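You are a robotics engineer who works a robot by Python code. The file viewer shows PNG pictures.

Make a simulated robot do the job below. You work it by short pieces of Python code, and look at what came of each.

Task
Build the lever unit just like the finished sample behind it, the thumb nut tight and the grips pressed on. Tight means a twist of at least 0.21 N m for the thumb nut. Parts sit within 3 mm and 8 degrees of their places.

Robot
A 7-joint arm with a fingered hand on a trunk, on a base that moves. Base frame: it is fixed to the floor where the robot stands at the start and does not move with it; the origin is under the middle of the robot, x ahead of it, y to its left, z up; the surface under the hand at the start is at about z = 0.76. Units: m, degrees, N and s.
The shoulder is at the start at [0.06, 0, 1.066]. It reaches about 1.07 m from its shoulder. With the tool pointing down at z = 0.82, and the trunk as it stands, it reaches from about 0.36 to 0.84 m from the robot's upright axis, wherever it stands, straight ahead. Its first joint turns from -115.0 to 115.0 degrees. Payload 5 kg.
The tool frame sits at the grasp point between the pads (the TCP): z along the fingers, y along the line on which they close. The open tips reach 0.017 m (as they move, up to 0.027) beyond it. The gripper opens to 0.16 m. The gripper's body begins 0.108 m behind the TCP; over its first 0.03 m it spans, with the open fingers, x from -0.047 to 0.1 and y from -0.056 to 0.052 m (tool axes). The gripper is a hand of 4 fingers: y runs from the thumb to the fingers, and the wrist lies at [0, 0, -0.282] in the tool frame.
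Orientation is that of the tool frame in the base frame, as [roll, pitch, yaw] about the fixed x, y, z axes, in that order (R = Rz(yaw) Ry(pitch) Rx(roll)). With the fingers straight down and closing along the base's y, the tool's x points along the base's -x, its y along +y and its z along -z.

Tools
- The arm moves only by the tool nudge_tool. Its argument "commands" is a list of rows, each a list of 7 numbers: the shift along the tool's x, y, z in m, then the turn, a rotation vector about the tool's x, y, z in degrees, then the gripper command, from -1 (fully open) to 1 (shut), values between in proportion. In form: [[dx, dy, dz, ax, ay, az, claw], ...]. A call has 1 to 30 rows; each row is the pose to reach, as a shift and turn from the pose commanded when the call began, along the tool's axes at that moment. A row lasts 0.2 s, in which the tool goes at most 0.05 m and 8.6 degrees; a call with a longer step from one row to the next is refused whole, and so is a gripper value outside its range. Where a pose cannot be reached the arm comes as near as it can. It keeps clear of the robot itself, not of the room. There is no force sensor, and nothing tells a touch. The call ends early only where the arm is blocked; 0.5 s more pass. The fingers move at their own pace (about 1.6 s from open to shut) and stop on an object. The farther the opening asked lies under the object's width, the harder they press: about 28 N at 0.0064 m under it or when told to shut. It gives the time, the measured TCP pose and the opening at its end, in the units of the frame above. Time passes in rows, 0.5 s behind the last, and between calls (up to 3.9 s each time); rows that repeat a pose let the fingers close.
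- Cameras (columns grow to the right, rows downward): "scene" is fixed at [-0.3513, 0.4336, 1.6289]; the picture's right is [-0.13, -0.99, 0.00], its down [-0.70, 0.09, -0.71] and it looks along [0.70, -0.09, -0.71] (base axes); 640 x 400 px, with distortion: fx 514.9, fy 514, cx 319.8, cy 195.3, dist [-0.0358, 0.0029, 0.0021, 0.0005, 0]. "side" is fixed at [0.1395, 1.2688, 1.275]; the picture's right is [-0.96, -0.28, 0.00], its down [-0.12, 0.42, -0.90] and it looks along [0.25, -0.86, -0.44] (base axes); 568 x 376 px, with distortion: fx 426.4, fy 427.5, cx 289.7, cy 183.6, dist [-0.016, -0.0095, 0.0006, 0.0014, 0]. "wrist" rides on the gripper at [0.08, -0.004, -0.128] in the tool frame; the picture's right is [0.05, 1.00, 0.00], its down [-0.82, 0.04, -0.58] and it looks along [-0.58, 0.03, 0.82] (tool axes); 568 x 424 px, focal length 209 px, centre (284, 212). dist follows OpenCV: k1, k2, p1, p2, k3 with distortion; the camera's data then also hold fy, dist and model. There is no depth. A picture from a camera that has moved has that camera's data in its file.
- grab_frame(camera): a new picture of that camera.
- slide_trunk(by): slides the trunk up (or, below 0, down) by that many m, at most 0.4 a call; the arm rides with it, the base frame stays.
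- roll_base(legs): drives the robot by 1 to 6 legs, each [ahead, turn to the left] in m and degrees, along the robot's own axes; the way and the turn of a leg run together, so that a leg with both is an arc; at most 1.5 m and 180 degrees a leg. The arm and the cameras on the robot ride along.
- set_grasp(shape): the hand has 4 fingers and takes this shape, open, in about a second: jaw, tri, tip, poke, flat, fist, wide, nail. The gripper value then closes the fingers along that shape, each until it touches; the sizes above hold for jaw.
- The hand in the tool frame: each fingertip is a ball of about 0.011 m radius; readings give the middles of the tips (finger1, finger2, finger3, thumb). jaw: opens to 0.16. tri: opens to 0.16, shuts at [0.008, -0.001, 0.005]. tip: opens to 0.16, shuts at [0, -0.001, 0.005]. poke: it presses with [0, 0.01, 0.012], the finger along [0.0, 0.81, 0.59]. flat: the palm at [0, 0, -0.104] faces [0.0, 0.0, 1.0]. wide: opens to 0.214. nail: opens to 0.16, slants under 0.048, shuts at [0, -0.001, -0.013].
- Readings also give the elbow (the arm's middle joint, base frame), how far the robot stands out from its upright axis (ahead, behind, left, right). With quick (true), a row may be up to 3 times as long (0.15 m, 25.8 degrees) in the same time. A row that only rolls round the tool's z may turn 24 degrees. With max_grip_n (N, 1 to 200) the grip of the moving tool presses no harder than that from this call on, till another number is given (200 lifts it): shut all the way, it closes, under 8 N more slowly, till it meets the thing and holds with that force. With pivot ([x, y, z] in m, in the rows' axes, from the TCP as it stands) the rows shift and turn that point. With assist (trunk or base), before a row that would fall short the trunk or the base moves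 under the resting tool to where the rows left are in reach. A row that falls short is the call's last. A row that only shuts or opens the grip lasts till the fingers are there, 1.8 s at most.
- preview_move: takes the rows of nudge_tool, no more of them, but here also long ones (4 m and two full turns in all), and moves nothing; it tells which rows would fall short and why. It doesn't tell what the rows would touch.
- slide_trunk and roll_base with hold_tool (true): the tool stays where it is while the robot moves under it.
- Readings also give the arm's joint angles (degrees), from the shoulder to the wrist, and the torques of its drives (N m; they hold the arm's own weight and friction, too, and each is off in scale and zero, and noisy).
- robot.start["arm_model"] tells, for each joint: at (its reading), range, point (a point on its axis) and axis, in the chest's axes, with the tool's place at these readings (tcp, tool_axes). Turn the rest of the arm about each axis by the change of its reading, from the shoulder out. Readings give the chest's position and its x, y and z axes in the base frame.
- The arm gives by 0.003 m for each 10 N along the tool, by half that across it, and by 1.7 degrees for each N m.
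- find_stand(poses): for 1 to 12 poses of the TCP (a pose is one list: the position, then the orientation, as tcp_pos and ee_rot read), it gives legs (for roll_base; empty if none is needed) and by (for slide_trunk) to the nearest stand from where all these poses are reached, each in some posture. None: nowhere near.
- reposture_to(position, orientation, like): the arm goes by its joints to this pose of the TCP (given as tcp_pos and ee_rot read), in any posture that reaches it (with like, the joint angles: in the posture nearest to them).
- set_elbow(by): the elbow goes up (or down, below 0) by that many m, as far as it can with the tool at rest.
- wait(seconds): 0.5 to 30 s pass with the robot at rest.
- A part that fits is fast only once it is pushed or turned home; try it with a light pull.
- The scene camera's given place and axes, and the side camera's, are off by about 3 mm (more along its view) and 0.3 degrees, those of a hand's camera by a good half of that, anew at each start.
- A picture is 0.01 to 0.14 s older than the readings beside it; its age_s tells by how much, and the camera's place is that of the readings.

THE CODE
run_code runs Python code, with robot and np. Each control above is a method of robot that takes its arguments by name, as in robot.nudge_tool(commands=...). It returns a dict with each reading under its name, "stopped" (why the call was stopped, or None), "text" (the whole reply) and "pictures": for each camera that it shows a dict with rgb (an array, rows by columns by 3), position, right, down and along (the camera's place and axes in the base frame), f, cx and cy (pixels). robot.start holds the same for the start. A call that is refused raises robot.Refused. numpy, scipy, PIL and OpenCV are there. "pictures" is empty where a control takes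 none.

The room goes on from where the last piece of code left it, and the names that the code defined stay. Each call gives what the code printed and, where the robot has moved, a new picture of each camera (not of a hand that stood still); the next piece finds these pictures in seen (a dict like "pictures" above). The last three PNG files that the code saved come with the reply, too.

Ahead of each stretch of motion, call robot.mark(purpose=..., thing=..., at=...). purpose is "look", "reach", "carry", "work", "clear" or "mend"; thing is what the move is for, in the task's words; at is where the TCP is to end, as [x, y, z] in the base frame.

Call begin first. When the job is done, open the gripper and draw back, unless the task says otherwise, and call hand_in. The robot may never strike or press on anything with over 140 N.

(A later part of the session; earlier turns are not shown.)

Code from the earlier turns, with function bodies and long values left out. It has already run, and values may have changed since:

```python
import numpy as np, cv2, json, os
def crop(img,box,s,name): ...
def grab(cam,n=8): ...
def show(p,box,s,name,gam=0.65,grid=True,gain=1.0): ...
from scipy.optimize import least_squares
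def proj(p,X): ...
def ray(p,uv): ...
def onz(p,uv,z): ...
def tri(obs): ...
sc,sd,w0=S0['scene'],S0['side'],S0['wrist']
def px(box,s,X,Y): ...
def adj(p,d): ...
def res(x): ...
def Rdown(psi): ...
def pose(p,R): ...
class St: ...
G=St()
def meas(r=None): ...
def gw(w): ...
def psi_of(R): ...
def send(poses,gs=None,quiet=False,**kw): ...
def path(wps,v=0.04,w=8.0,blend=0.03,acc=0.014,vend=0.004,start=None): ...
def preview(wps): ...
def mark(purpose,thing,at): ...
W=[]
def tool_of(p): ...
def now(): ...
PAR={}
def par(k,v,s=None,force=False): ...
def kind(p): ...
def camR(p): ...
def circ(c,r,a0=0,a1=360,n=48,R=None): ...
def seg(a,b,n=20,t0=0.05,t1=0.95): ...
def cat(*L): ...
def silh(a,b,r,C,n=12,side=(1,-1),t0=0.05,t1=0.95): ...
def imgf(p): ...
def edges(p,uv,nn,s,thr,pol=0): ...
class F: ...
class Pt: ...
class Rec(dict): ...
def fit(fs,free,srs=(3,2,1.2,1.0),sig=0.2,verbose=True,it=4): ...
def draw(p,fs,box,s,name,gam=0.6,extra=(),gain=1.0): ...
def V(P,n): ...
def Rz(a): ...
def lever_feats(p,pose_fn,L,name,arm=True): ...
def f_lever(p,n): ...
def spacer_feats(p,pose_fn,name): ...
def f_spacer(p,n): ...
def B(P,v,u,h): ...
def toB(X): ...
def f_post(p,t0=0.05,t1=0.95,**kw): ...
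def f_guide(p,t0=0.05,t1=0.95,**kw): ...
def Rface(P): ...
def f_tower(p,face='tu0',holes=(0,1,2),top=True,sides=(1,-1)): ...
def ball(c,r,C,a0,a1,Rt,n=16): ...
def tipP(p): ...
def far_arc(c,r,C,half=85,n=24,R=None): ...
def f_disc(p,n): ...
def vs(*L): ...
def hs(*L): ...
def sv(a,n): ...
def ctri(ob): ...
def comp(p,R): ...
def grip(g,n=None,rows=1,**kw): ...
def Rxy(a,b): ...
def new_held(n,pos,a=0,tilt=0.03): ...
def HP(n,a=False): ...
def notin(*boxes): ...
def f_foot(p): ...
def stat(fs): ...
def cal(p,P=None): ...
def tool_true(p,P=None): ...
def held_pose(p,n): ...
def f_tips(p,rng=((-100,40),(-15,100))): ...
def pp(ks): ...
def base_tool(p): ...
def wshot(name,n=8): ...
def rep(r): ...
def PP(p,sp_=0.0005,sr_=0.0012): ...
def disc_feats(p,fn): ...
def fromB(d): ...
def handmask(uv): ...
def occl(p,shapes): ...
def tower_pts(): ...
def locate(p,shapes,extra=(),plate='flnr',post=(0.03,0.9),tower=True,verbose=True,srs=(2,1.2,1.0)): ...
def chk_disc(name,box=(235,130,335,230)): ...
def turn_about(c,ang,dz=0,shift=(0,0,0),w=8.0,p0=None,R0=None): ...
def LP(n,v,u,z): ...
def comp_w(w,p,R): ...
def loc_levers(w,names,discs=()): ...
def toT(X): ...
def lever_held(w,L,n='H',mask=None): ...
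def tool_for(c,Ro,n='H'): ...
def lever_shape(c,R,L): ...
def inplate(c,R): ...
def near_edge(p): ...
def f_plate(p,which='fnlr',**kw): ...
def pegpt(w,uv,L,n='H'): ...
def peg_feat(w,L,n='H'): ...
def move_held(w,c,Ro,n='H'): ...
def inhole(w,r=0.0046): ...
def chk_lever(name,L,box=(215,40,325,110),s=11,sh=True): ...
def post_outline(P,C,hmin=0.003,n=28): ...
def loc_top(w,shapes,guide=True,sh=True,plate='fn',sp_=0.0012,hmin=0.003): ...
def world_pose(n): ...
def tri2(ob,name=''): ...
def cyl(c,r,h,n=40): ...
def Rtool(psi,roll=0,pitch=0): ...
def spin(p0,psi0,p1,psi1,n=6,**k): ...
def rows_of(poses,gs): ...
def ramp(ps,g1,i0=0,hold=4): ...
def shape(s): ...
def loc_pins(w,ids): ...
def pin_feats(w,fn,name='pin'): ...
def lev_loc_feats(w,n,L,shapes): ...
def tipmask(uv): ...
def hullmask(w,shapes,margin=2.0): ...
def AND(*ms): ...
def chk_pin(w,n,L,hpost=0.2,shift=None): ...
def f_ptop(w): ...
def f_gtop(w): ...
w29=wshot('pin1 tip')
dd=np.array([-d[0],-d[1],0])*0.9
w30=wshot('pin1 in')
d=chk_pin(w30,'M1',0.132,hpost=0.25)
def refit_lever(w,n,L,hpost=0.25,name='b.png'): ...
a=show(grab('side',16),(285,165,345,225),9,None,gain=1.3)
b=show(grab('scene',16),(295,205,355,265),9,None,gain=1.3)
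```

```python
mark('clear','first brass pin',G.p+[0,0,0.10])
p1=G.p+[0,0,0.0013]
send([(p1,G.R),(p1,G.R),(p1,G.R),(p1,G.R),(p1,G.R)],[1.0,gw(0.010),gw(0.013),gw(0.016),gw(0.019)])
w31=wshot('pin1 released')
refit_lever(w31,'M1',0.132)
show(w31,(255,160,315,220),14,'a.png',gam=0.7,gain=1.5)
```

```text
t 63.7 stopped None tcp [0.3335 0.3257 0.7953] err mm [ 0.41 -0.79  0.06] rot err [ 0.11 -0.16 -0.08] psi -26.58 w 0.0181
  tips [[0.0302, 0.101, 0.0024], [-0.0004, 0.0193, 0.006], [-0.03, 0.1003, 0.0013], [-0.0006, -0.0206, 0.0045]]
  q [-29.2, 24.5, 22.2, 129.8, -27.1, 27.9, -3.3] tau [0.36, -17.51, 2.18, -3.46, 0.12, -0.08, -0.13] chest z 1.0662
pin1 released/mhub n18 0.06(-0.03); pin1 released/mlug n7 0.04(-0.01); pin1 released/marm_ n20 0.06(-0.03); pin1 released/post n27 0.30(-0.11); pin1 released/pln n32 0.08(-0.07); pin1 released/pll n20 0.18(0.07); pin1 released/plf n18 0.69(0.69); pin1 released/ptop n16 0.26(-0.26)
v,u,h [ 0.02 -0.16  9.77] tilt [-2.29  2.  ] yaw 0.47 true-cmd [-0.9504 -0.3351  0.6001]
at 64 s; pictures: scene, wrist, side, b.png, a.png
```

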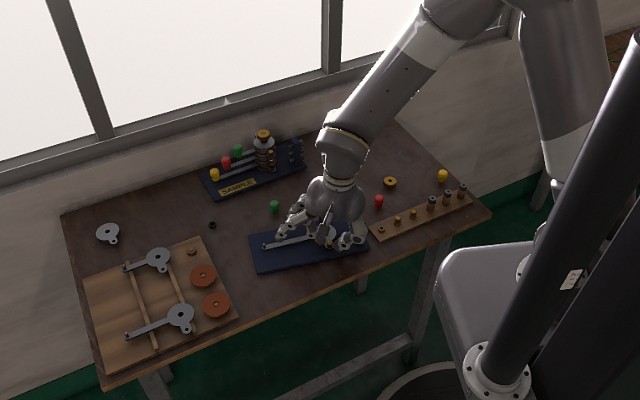

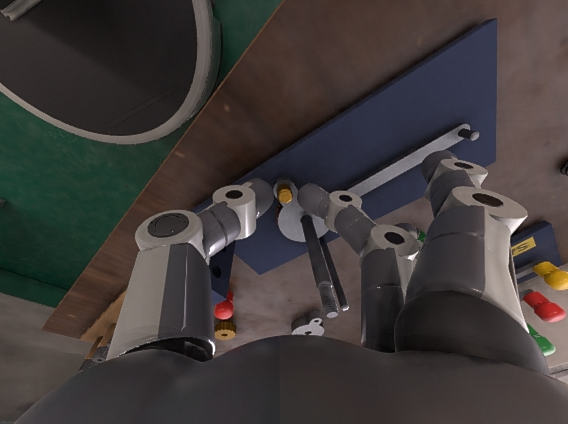

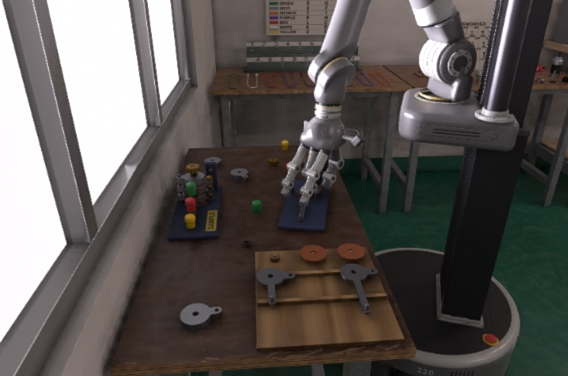

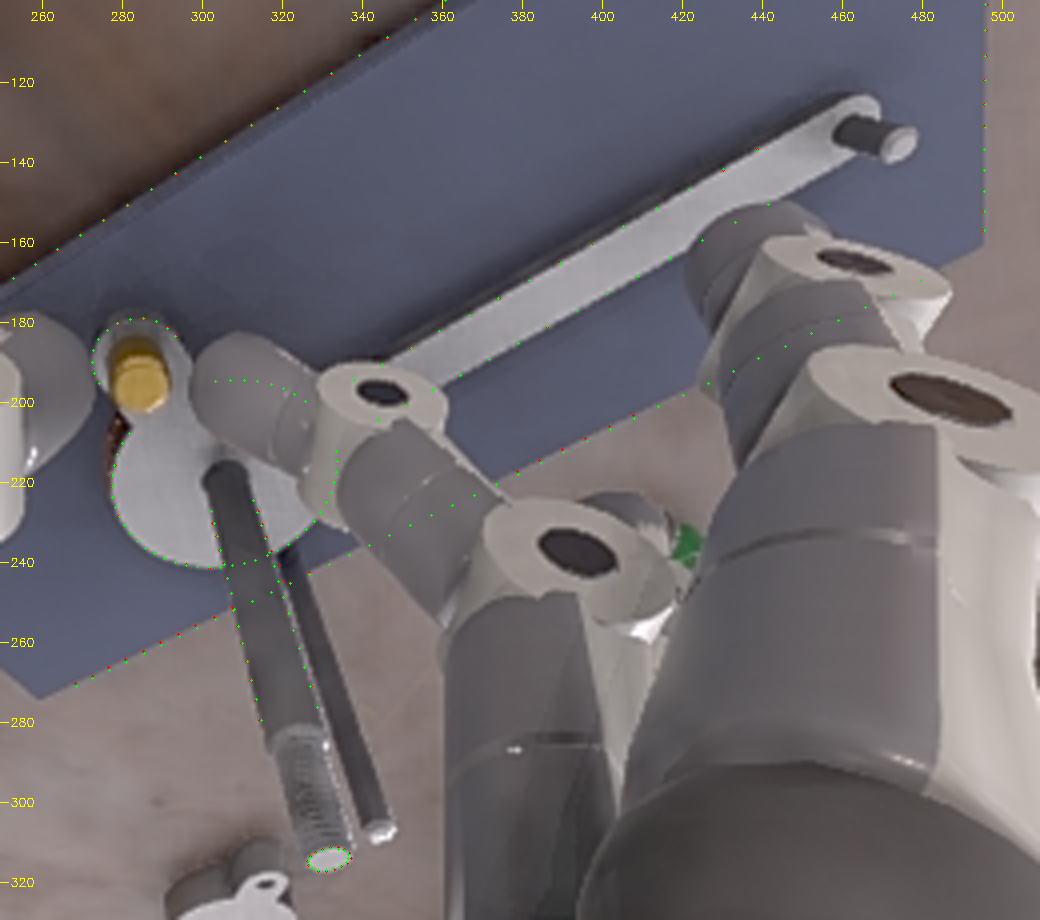

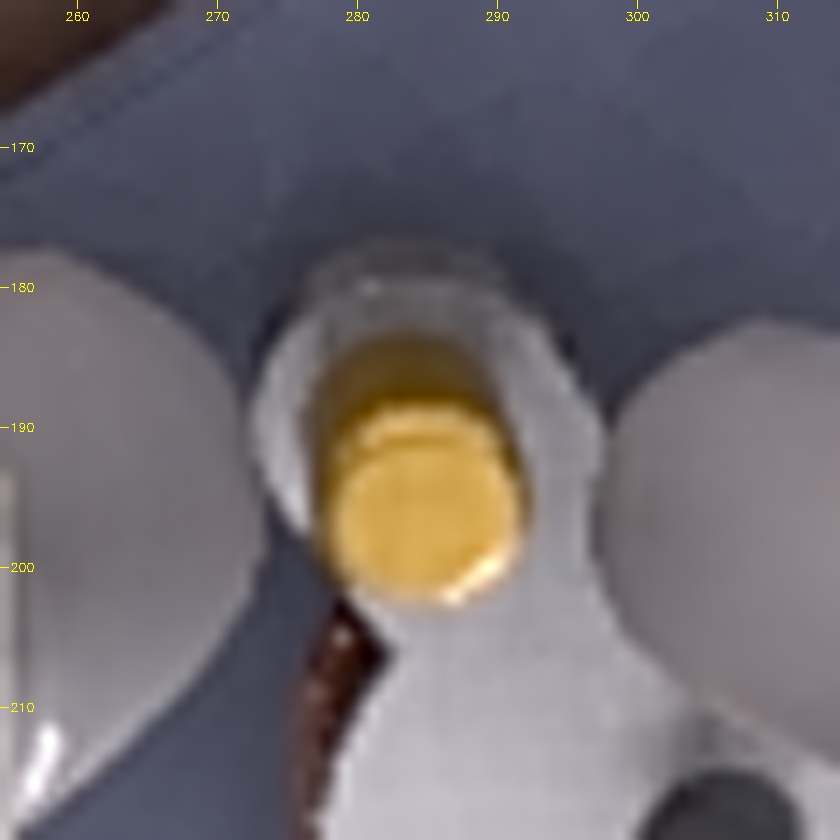

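```python
ex_=np.array([np.cos(PAR['LSa']),np.sin(PAR['LSa']),0]); ey_=np.array([-ex_[1],ex_[0],0])
for n in('spA','spB','spC'): print(n,np.array([PAR[n+'x'],PAR[n+'y'],0])@ex_,np.array([PAR[n+'x'],PAR[n+'y'],0])@ey_)
show(sc,(0,0,560,260),2,'a.png'); show(sd,(0,0,260,376),3,'b.png')
def line_fit(obs):
    # a horizontal line along ey: find (ex,z)
    def r(x):
        out=[]
        for p,uv in obs:
            q=cal(p); d=ray(q,uv)[0]; n=np.cross(d,ey_); n/=np.linalg.norm(n)
            out.append((x[0]*ex_+[0,0,x[1]]-q['position'])@n)
        return out
    o2=least_squares(r,[0.85,0.9]); return o2.x,o2.fun.round(4)
```

```text
spA 0.6947994515300883 0.5918361325168849
spB 0.6368687873458059 0.034482648649365594
spC 0.7192867719709021 -0.05505284810434322
at 64 s; pictures: a.png, b.png
```

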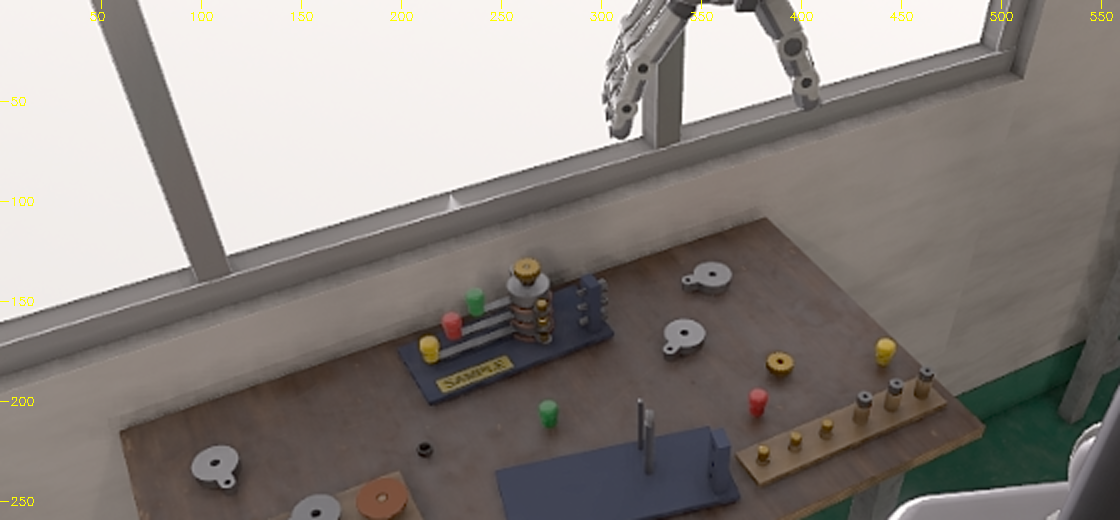

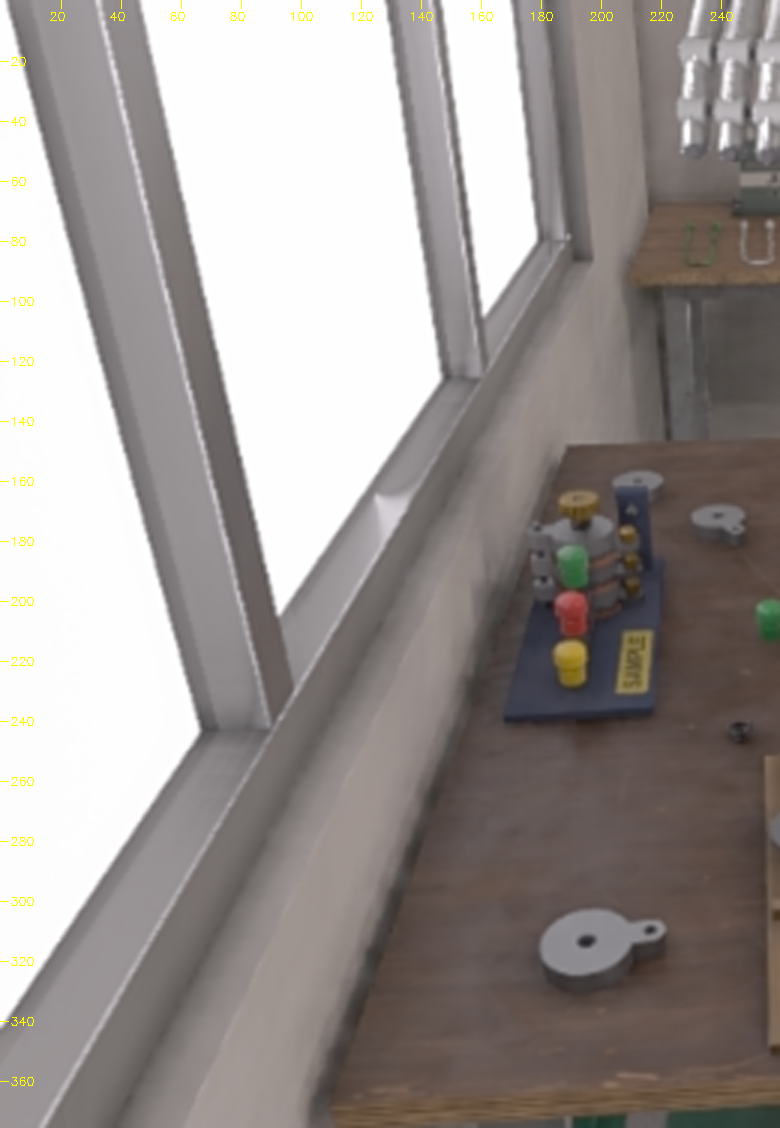

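```python
print('sill front top edge (ex,z)',line_fit([(sc,(114,137)),(sc,(340,72.5)),(sd,(90.5,242.5)),(sd,(160,126))]))
print('table far edge',line_fit([(sc,(60,214.5)),(sc,(382,109)),(sd,(188,148)),(sd,(111,369))]))
for k in 'xyzpqa': PAR['M1'+k]=PAR['M1t'+k]
psiC=np.degrees(PAR['spCa']); RC=Rdown(psiC); print(psiC)
up=G.p.copy(); up[2]=0.90
def spin2(p0,psi0,p1,psi1,n=4): return [(np.array(p0)+(np.array(p1)-p0)*t,Rdown(psi0+(psi1-psi0)*t)) for t in np.arange(1,n+1)/n]
Cc=np.array([PAR['spCx'],PAR['spCy'],0.779])
preview([(up,G.R)]+spin2(up,-26,Cc+[0,0,0.09],psiC,3)+[(Cc,RC)])
```

```text
sill front top edge (ex,z) (array([0.859 , 0.8855]), array([-0.0023,  0.0023, -0.    ,  0.    ]))
table far edge (array([0.8105, 0.7584]), array([-0.0016,  0.0016, -0.0019,  0.0019]))
103.94302749837583
every row is in reach
fingertips at the last pose, as now bent (base frame): [[0.601, 0.151, 0.777], [0.673, 0.2, 0.773], [0.587, 0.21, 0.777], [0.712, 0.21, 0.775]]
at 64 s; pictures: scene, wrist, side
```

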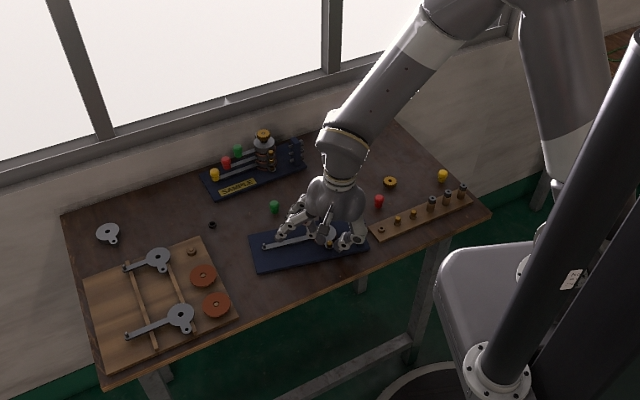

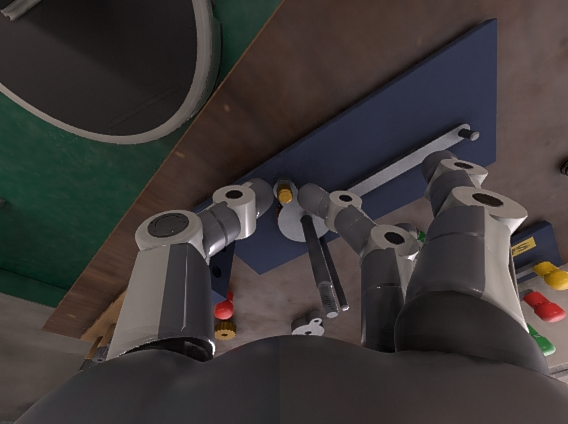

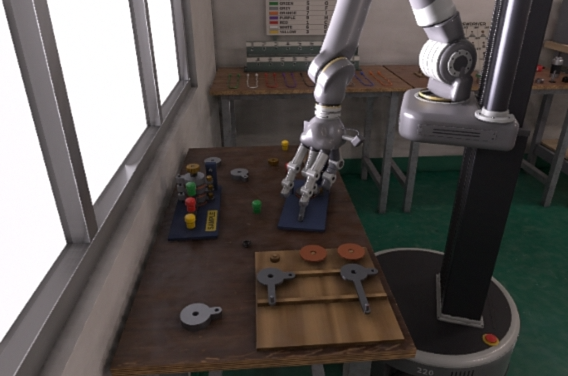

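```python
send(path([(up-[0,0,0.015],G.R),(up+[0.012,-0.004,0.008],Rdown(-18))],v=0.035,vend=0.012,blend=0.01),gw(0.03))
mark('reach','first spacer',Cc)
shape('jaw')
tg=Cc+[0,0,0.03]
ps=path([([0.52,0.26,0.905],Rdown(45)),(tg+[0,0,0.05],RC),(tg,RC,0.015)])
print(len(ps)); send(ps,gw(0.066))
w32=wshot('above C')
def loc_sp(w,names):
    fl=sum([f_spacer(w,n) for n in names],[]); ks=PP(w,0.001,0.0008)
    for f in fl: f.pol=1 if 'hole' in f.name or 'lugh' in f.name else -1
    fit(fl,ks,srs=(3,1.5,1),verbose=0); stat(fl); print('true-cmd',(tool_true(w)[0]-w['cp'])*1e3,'off',(tool_true(w)[0]-w['_tool'][0])*1e3); return fl
fl=loc_sp(w32,['spC'])
draw(w32,fl,(180,110,420,270),5,'a.png')
```

```text
t 65.4 stopped None tcp [0.3442 0.3231 0.9092] err mm [-0.91  0.7   1.22] rot err [ 0.4   0.05 -0.13] psi -18.13 w 0.0294
  tips [[0.0304, 0.1229, -0.0129], [-0.0005, 0.0249, 0.0062], [-0.0299, 0.1243, -0.0139], [0.0004, -0.0284, 0.0042]]
  q [-20.6, 13.6, 30.7, 122.3, -23.5, 53.7, -29.1] tau [-0.52, -14.54, 1.64, -6.37, 0.03, -0.08, -0.14] chest z 1.0662
t 66.3 stopped None tcp [0.344  0.3229 0.909 ] err mm [-1.08  0.46  1.02] rot err [ 0.3  -0.05 -0.09] psi -18.09 w 0.1596
  tips [[0.0298, 0.0912, 0.006], [-0.0004, 0.0878, 0.0075], [-0.0296, 0.091, 0.0057], [-0.0007, -0.0882, 0.0057]]
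  q [-20.7, 13.7, 30.6, 122.3, -23.6, 53.7, -29.0] tau [0.18, -15.54, 1.26, -6.4, 0.1, 0.01, -0.12] chest z 1.0662
21
t 70.9 stopped None tcp [0.6918 0.2057 0.808 ] err mm [ 0.1   0.97 -0.96] rot err [ 0.07  0.08 -0.12] psi 103.83 w 0.0665
  tips [[0.0304, 0.0446, 0.0056], [-0.0003, 0.0444, 0.0063], [-0.0295, 0.0447, 0.0061], [0.0009, -0.045, 0.0043]]
  q [11.6, 62.2, 52.8, 75.8, -72.5, 78.2, -169.9] tau [0.54, -28.87, 10.47, -4.2, 0.21, 0.09, -0.03] chest z 1.0661
above C/spChub n0 0.00(0.00); above C/spChole n0 0.00(0.00); above C/spClugh n0 0.00(0.00); above C/spClug n0 0.00(0.00)
true-cmd [ 0.0377  1.0476 -0.89  ] off [0. 0. 0.]
at 71 s; pictures: scene, wrist, side, a.png
```

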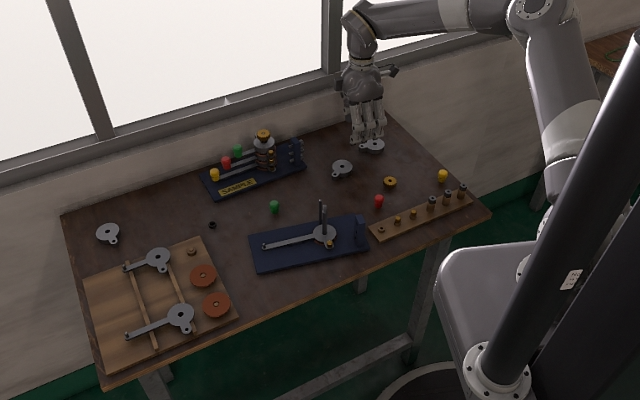

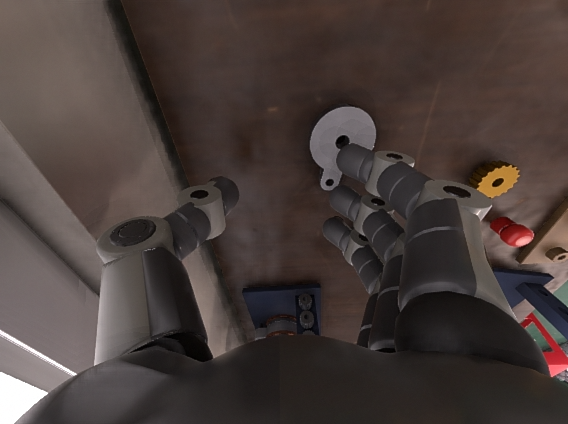

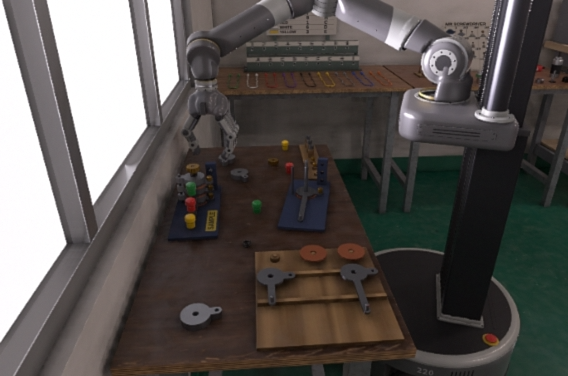

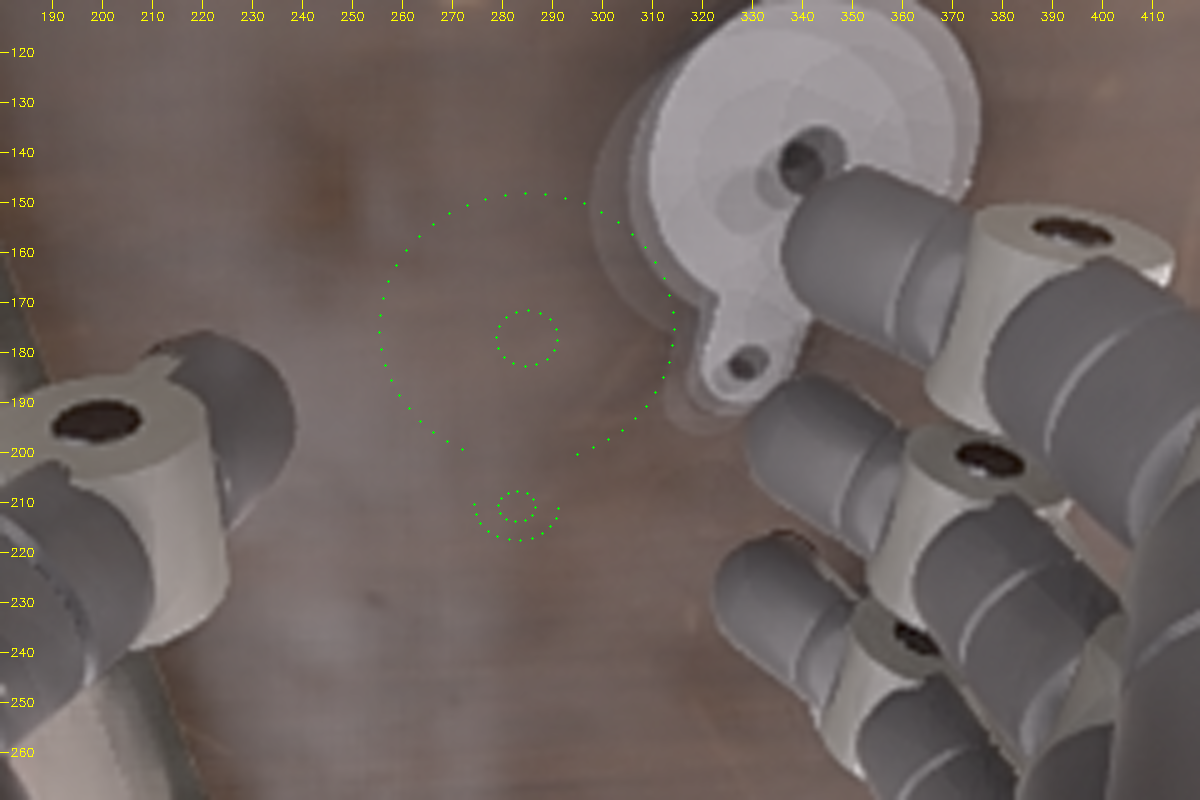

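```python
w32=wshot('above C2'); s32=grab('scene',12); s32['name']='s32'; d32=grab('side',12); d32['name']='d32'
print(np.abs(grab('wrist',4)['avg']-w32['avg']).mean())
q=cal(w32); c=onz(q,(343.2,141.3),PAR['sp_z']); l=onz(q,(329.3,182.2),PAR['sp_z']); print(c,l,np.linalg.norm(l-c),(c-[PAR['spCx'],PAR['spCy'],PAR['sp_z']]))
par('spCx',c[0],None,True);par('spCy',c[1],None,True);par('spCa',np.arctan2(*(l-c)[1::-1]),None,True)
fl=f_spacer(w32,'spC'); fl[0].mask=lambda uv:~((uv[:,0]>335)&(uv[:,1]>143)); fl[1].mask=lambda uv:~((uv[:,0]>341)&(uv[:,1]>142))
fit(fl,['spCx','spCy','spCa'],srs=(3,1.5,1),verbose=2); print(np.degrees(PAR['spCa']))
draw(w32,fl,(260,80,420,220),6,'a.png')
dif=np.abs(s32['avg']/s32['avg'].mean()-sc['avg']/sc['avg'].mean()).mean(2)
sv(np.clip(dif*400,0,255).astype(np.uint8).repeat(2,0).repeat(2,1),'b.png')
```

```text
1.2185348
[0.6577 0.1627 0.7744] [0.6535 0.1981 0.7744] 0.03564927587802231 [-0.034  -0.0421  0.    ]
spCx=658.41±0.03  spCy=163.34±0.03  spCa=1706.51±1.87
above C2/spChub n34 0.10(0.04); above C2/spChole n12 0.08(-0.06); above C2/spClugh n12 0.13(0.13); above C2/spClug n12 0.22(0.19)
97.77586666236384
at 71 s; pictures: a.png, b.png
```

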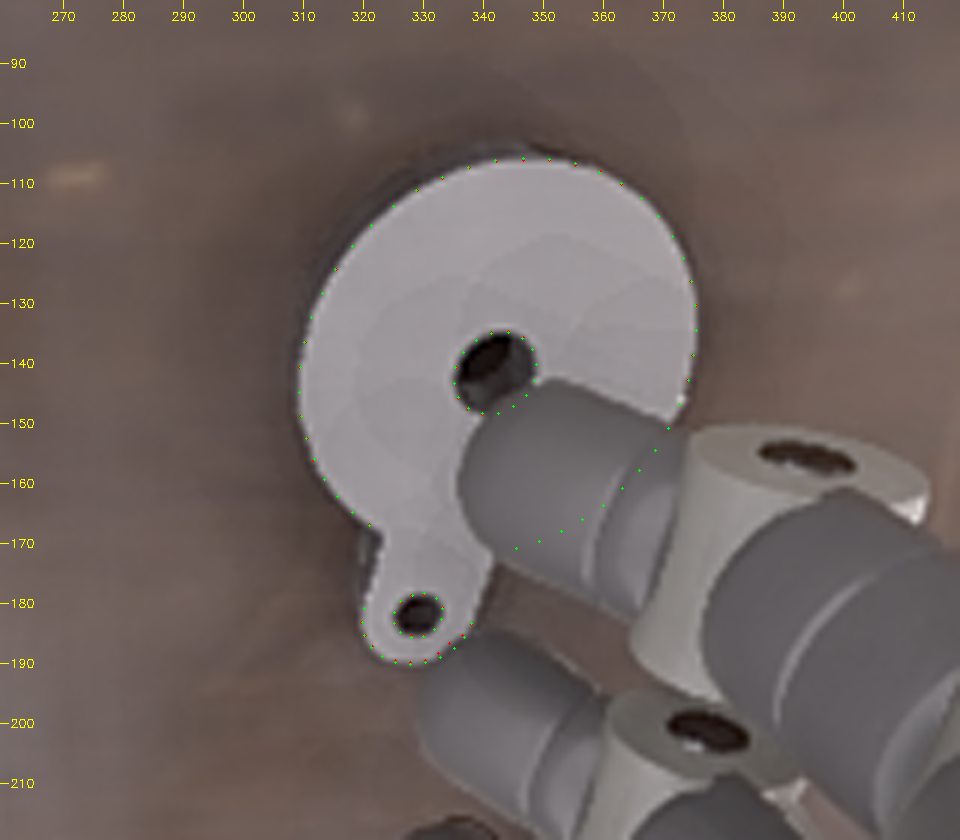

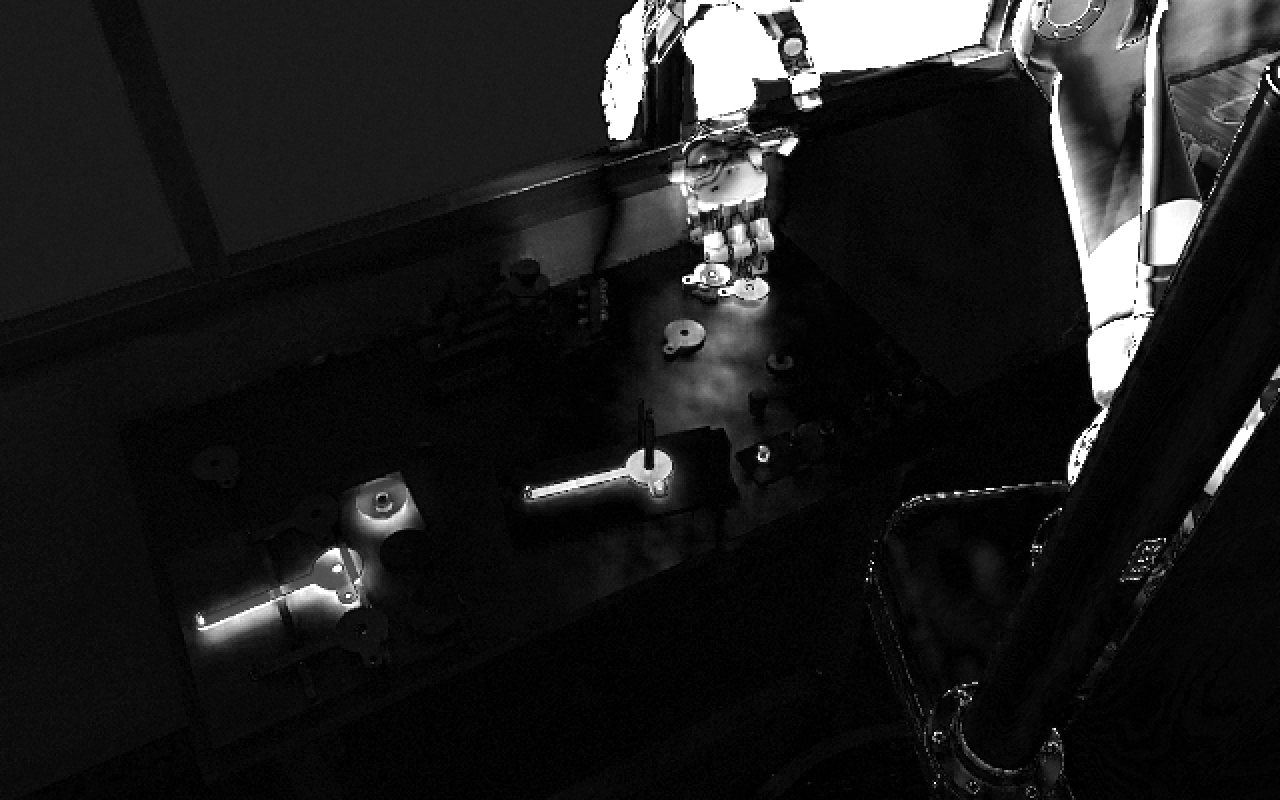

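```python
psiC=np.degrees(PAR['spCa']); RC=Rdown(psiC); Cc=np.array([PAR['spCx'],PAR['spCy'],0.7775])+0.0007*RC[:,1]
mark('mend','first spacer',Cc)
pc,Rc=comp_w(w32,Cc+[0,0,0.022],RC)
send(path([(pc+[0,0,0.009],Rc),(pc,Rc)],v=0.02,blend=0.008),gw(0.064))
w33=wshot('above C3'); fl=loc_sp(w33,['spC'])
draw(w33,fl,(200,130,380,250),6,'a.png')
```

```text
t 72.3 stopped None tcp [0.6563 0.1632 0.8017] err mm [-1.39  0.97  1.32] rot err [0.15 0.14 0.07] psi 97.96 w 0.0629
  tips [[0.0304, 0.0432, 0.0059], [0.0003, 0.0437, 0.0065], [-0.0304, 0.0431, 0.007], [0.0001, -0.0442, 0.0041]]
  q [18.8, 58.2, 53.4, 87.4, -71.0, 71.9, -160.5] tau [-0.71, -26.44, 9.94, -4.46, 0.21, 0.24, -0.15] chest z 1.0661
above C3/spChub n3 0.36(-0.10); above C3/spChole n1 0.09(-0.09); above C3/spClugh n0 0.00(0.00); above C3/spClug n0 0.00(0.00)
true-cmd [-2.6937  1.2054  1.209 ] off [-1.299   0.2336 -0.1092]
at 72 s; pictures: scene, wrist, side, a.png
```

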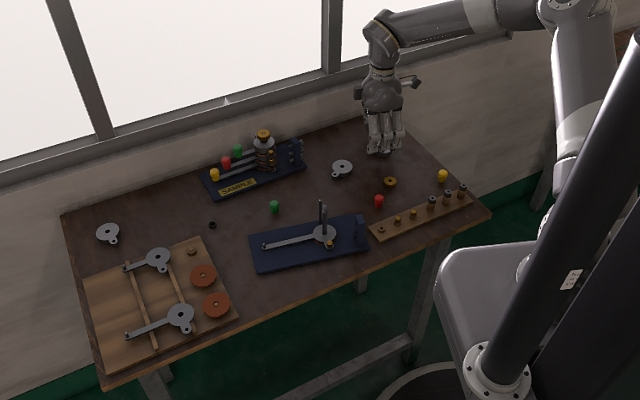

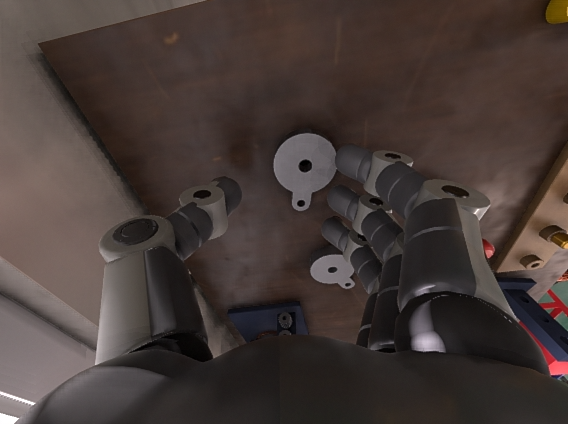

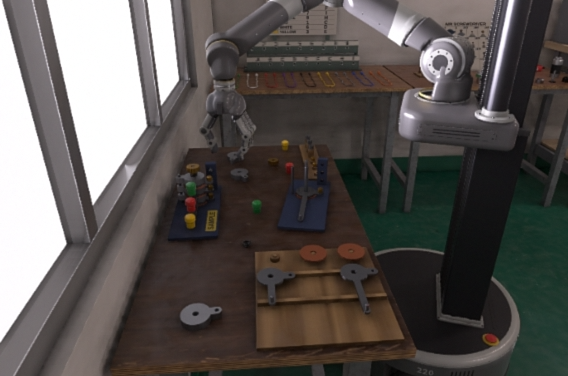

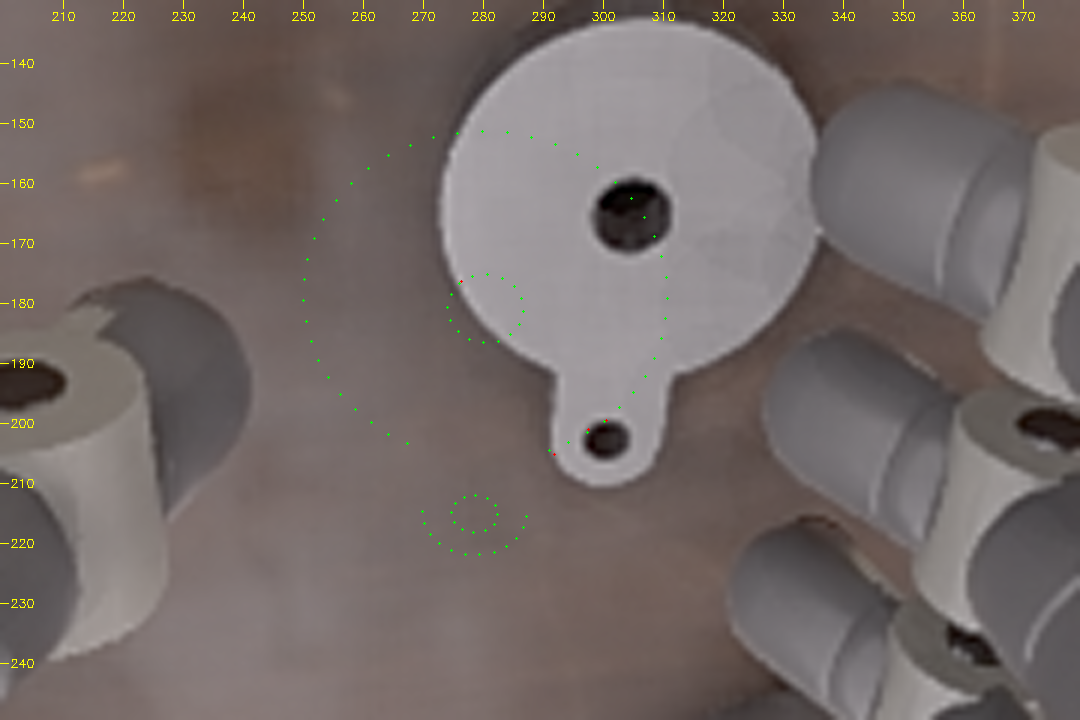

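```python
def refind(w,n,cuv,luv):
    PP(w,0.001,0.0008); q=cal(w); c=onz(q,cuv,PAR['sp_z']); l=onz(q,luv,PAR['sp_z'])
    par(n+'x',c[0],None,True);par(n+'y',c[1],None,True);par(n+'a',np.arctan2(*(l-c)[1::-1]),None,True)
    fl=f_spacer(w,n); fit(fl,[n+k for k in 'xya'],srs=(3,1.5,1),verbose=2); print(np.degrees(PAR[n+'a'])); return fl
fl=refind(w33,'spC',(304.8,165.3),(300.3,202.7))
rep(robot.wait(seconds=0.7))
w34=wshot('above C4'); fl=refind(w34,'spC',(304.8,165.3),(300.3,202.7))
draw(w34,fl,(200,110,380,250),6,'a.png')
```

```text
spCx=643.23±0.03  spCy=146.11±0.03  spCa=1713.06±1.86
above C3/spChub n41 0.20(-0.20); above C3/spChole n16 0.10(-0.10); above C3/spClugh n12 0.09(0.04); above C3/spClug n12 0.15(-0.14)
98.15083699723638
t 73.0 stopped None tcp [0.6566 0.1633 0.8016] err mm [-1.07  1.08  1.21] rot err [0.11 0.2  0.08] psi 97.97 w 0.0629
  tips [[0.0304, 0.0432, 0.0059], [0.0003, 0.0437, 0.0065], [-0.0304, 0.0431, 0.007], [0.0001, -0.0442, 0.0041]]
  q [18.7, 58.2, 53.4, 87.3, -71.0, 72.0, -160.6] tau [0.2, -26.15, 10.12, -3.92, 0.06, 0.14, -0.12] chest z 1.0661
spCx=643.33±0.03  spCy=146.11±0.03  spCa=1712.47±1.84
above C4/spChub n41 0.18(-0.17); above C4/spChole n16 0.09(-0.09); above C4/spClugh n12 0.11(0.06); above C4/spClug n12 0.14(-0.14)
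98.11745470970737
at 73 s; pictures: scene, wrist, side, a.png
```

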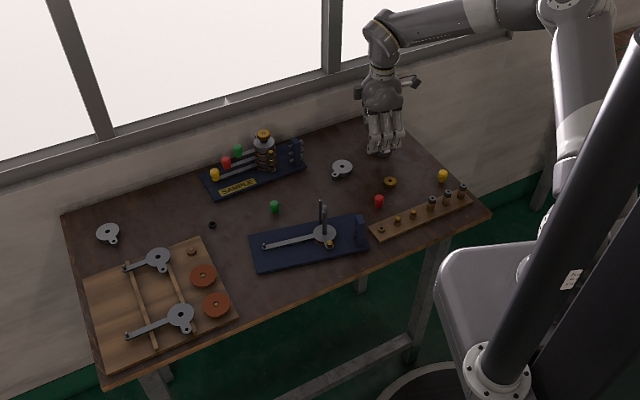

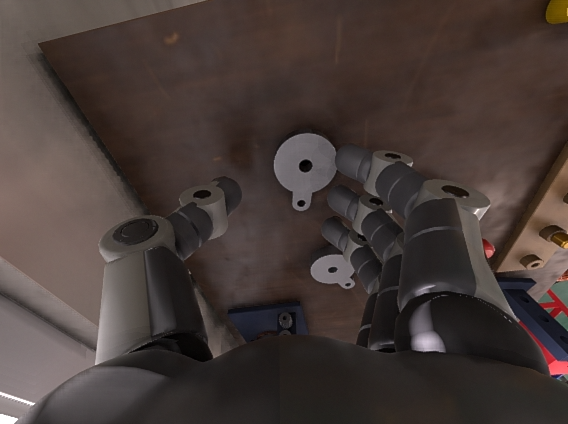

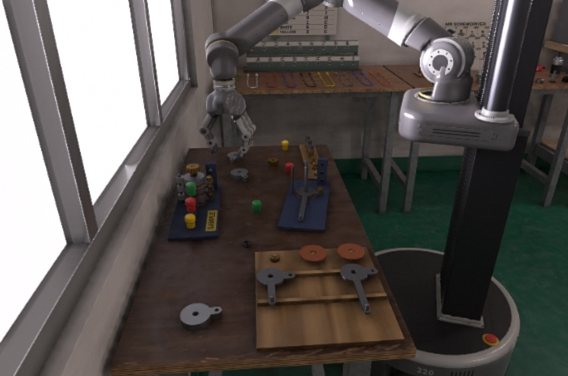

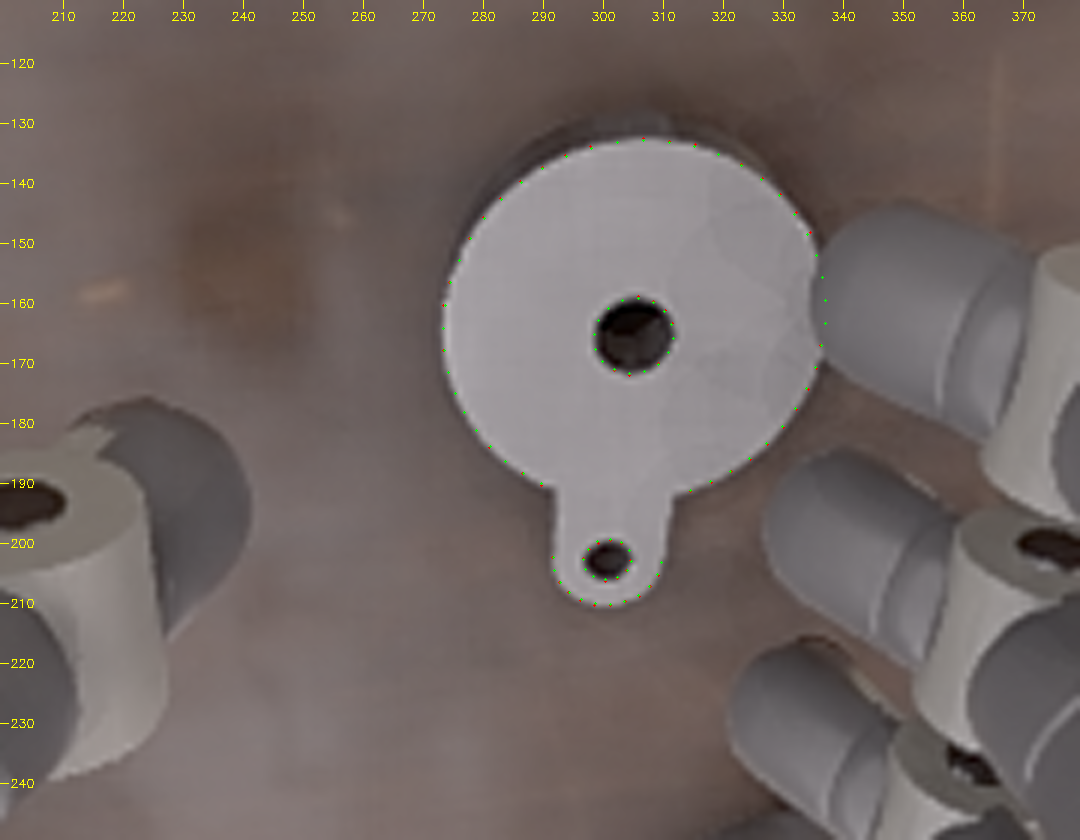

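```python
psiC=np.degrees(PAR['spCa']); RC=Rdown(psiC); Cc=np.array([PAR['spCx'],PAR['spCy'],0.7783])+0.0007*RC[:,1]
mark('reach','first spacer',Cc)
pc,Rc=comp_w(w34,Cc,RC)
send(path([(pc+[0,0,0.021],Rc),(pc,Rc,0.008)],v=0.012,blend=0.004))
w35=wshot('at C'); fl=loc_sp(w35,['spC']); tp,Rt=tool_true(w35); print(Rt.T@(np.array([PAR['spCx'],PAR['spCy'],PAR['sp_z']])-tp)*1e3)
draw(w35,fl,(200,130,380,250),6,'a.png')
```

```text
t 74.1 stopped None tcp [0.6441 0.1447 0.779 ] err mm [ 0.38 -0.22  1.93] rot err [ 0.14 -0.19 -0.03] psi 98.01 w 0.0632
  tips [[0.0304, 0.0432, 0.0059], [0.0001, 0.0438, 0.0055], [-0.0304, 0.0431, 0.007], [0.0001, -0.0442, 0.0041]]
  q [21.4, 58.7, 53.3, 91.7, -72.6, 68.2, -157.5] tau [-0.72, -22.37, 8.6, -2.78, 0.18, -0.19, -0.08] chest z 1.0657
at C/spChub n44 0.05(-0.00); at C/spChole n16 0.08(-0.06); at C/spClugh n12 0.10(0.03); at C/spClug n12 0.09(-0.03)
true-cmd [-0.0566  1.5699  2.1706] off [-0.4393  1.7855  0.2406]
[0.3411 0.4082 4.8669]
at 74 s; pictures: scene, wrist, side, a.png
```

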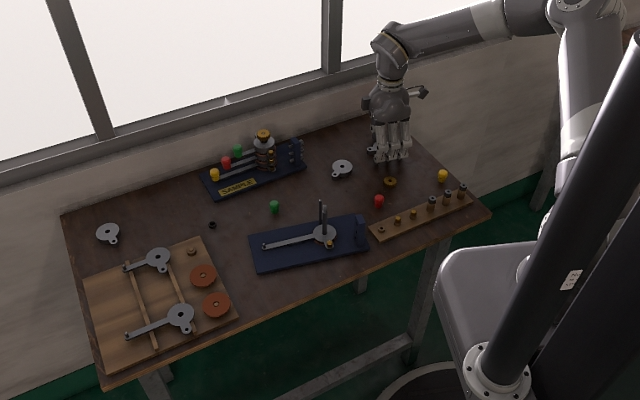

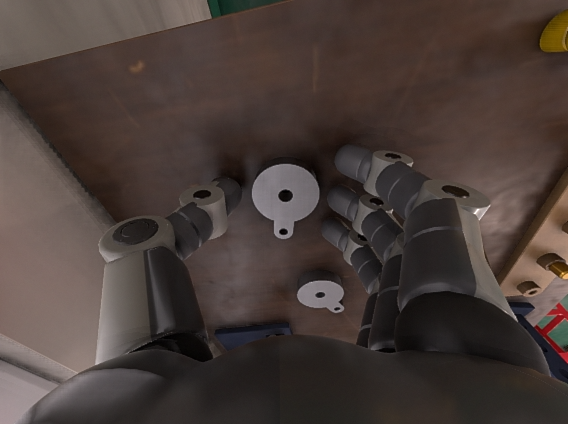

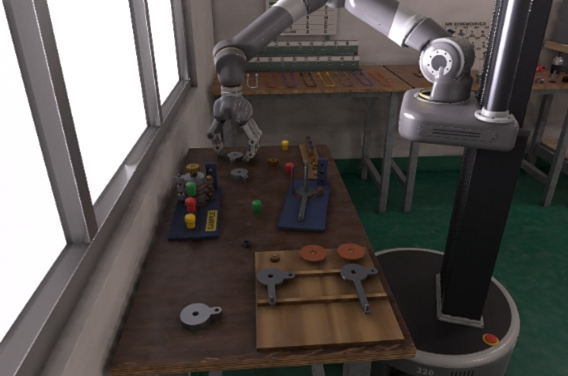

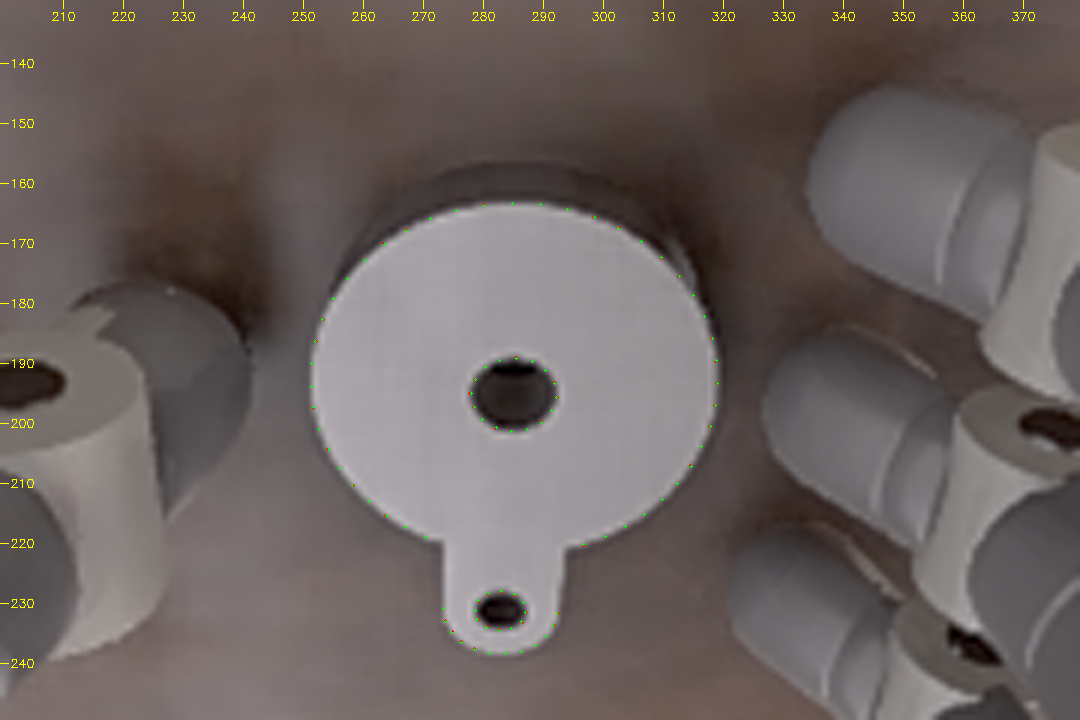

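```python
p1=G.p+[0,0,0.0009]
send([(p1,G.R)]*4,[gw(0.056),1.0,1.0,1.0],max_grip_n=25)
mark('carry','first spacer',B(PAR,0,0,0.029))
send(path([(G.p+[0,0,0.008],G.R,0.004),(G.p+[0,0,0.028],G.R,0.01)],v=0.01,vend=0.008,blend=0))
w36=wshot('lift C')
new_held('H',[0.0003,-0.0007,0.005],a=0,tilt=0.06)
def sp_held(w,a=0):
    fs=spacer_feats(w,held_pose(w,'H'),'h'); return fs
fs=sp_held(w36)
draw(w36,fs,(220,130,360,250),8,'a.png')
```

```text
t 75.8 stopped None tcp [0.6442 0.1452 0.7789] err mm [0.52 0.24 0.92] rot err [ 0.15  0.02 -0.04] psi 98.00 w 0.0471
  tips [[0.0297, 0.025, 0.0065], [0.0002, 0.038, 0.0061], [-0.0294, 0.0266, 0.0061], [-0.0001, -0.0393, 0.0044]]
  q [21.3, 58.7, 53.3, 91.5, -72.5, 68.4, -157.7] tau [0.28, -24.56, 9.38, -3.33, -0.09, -0.06, -0.13] chest z 1.0655
t 77.3 stopped None tcp [0.6448 0.1459 0.8055] err mm [ 1.06  0.98 -0.45] rot err [ 0.1  -0.04 -0.11] psi 97.93 w 0.0348
  tips [[0.0298, 0.0084, 0.0061], [0.0002, 0.038, 0.0061], [-0.03, 0.008, 0.0059], [-0.0001, -0.0393, 0.0044]]
  q [21.9, 56.2, 54.5, 91.6, -71.0, 70.5, -159.5] tau [-0.55, -25.19, 10.5, -4.48, 0.16, 0.21, -0.18] chest z 1.0655
at 78 s; pictures: scene, wrist, side, a.png
```

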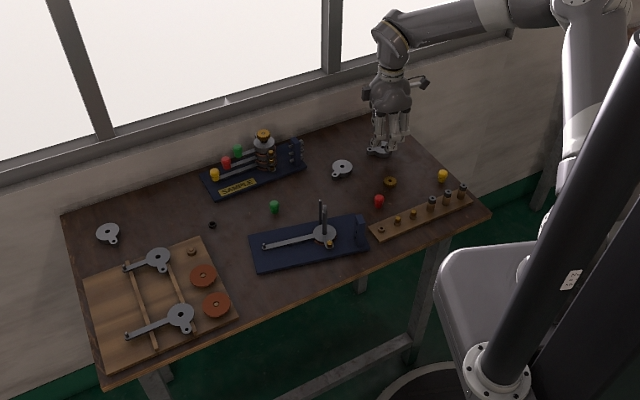

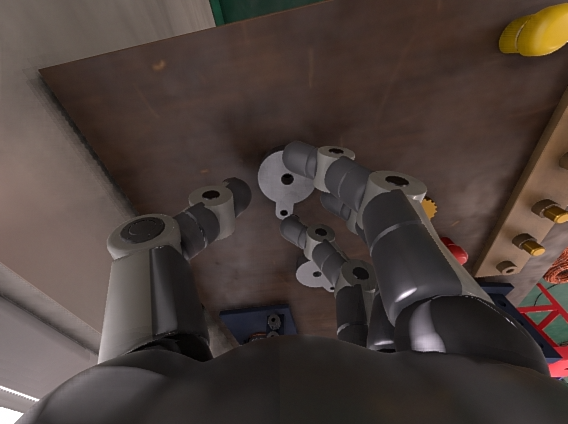

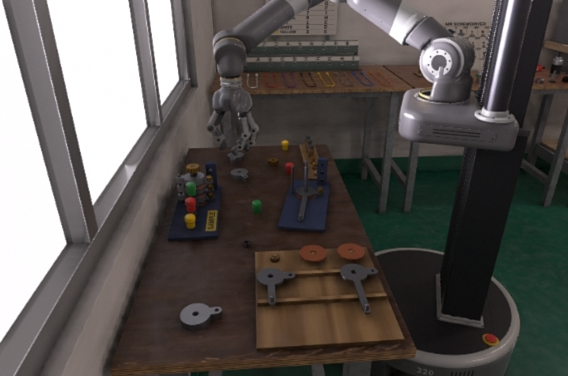

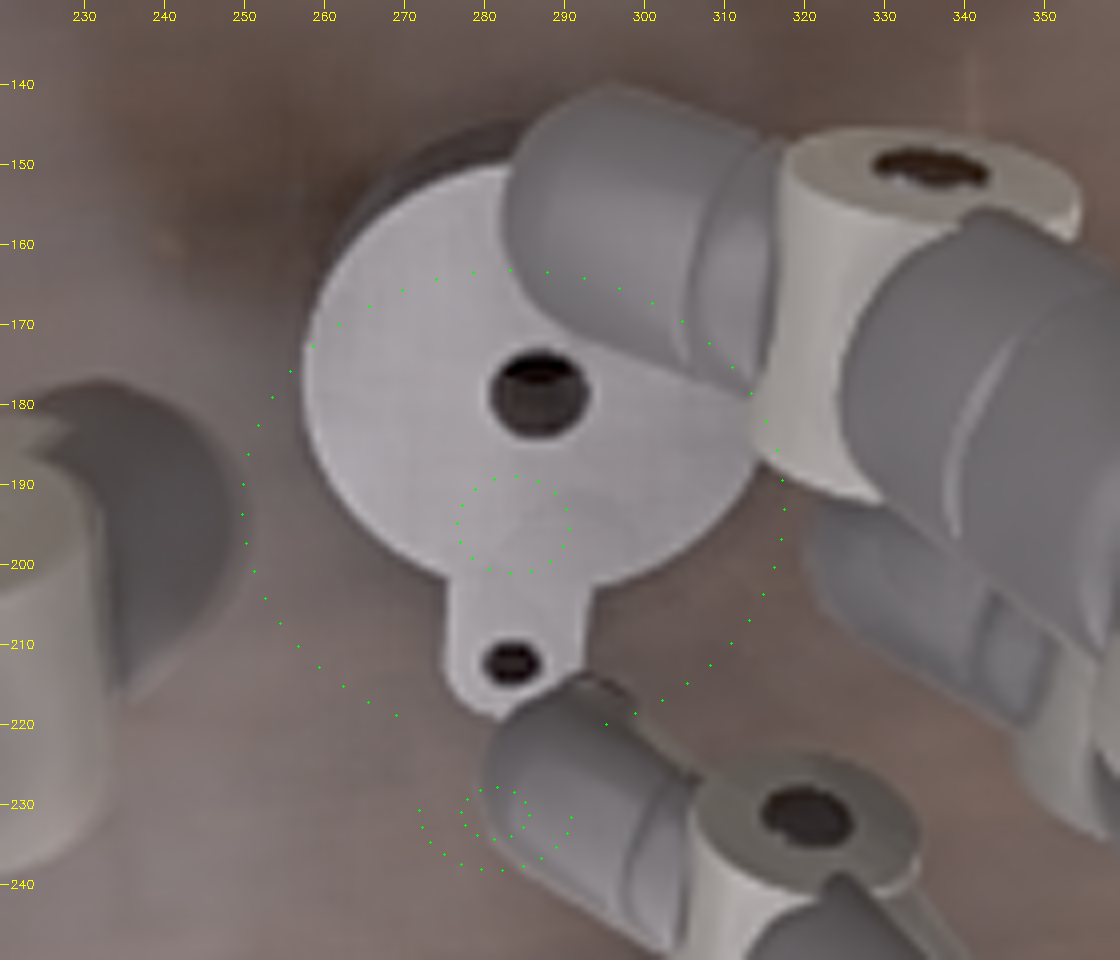

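```python
print([w['name'] for w in W][-5:])
w=wshot('w37'); show(w,(0,0,568,424),2,'a.png')
s_=grab('scene',4); show(s_,(0,0,640,400),2,'b.png')
d_=grab('side',4); show(d_,(0,0,568,376),2,'c.png')
print(w['tips'], w['tcp'])
```

```text
['above C2', 'above C3', 'above C4', 'at C', 'lift C']
[[ 0.0298  0.0084  0.0061]
 [ 0.0002  0.038   0.0061]
 [-0.03    0.008   0.0059]
 [-0.0001 -0.0393  0.0044]] [0.644  0.1455 0.8048]
at 79 s; pictures: a.png, b.png, c.png
```

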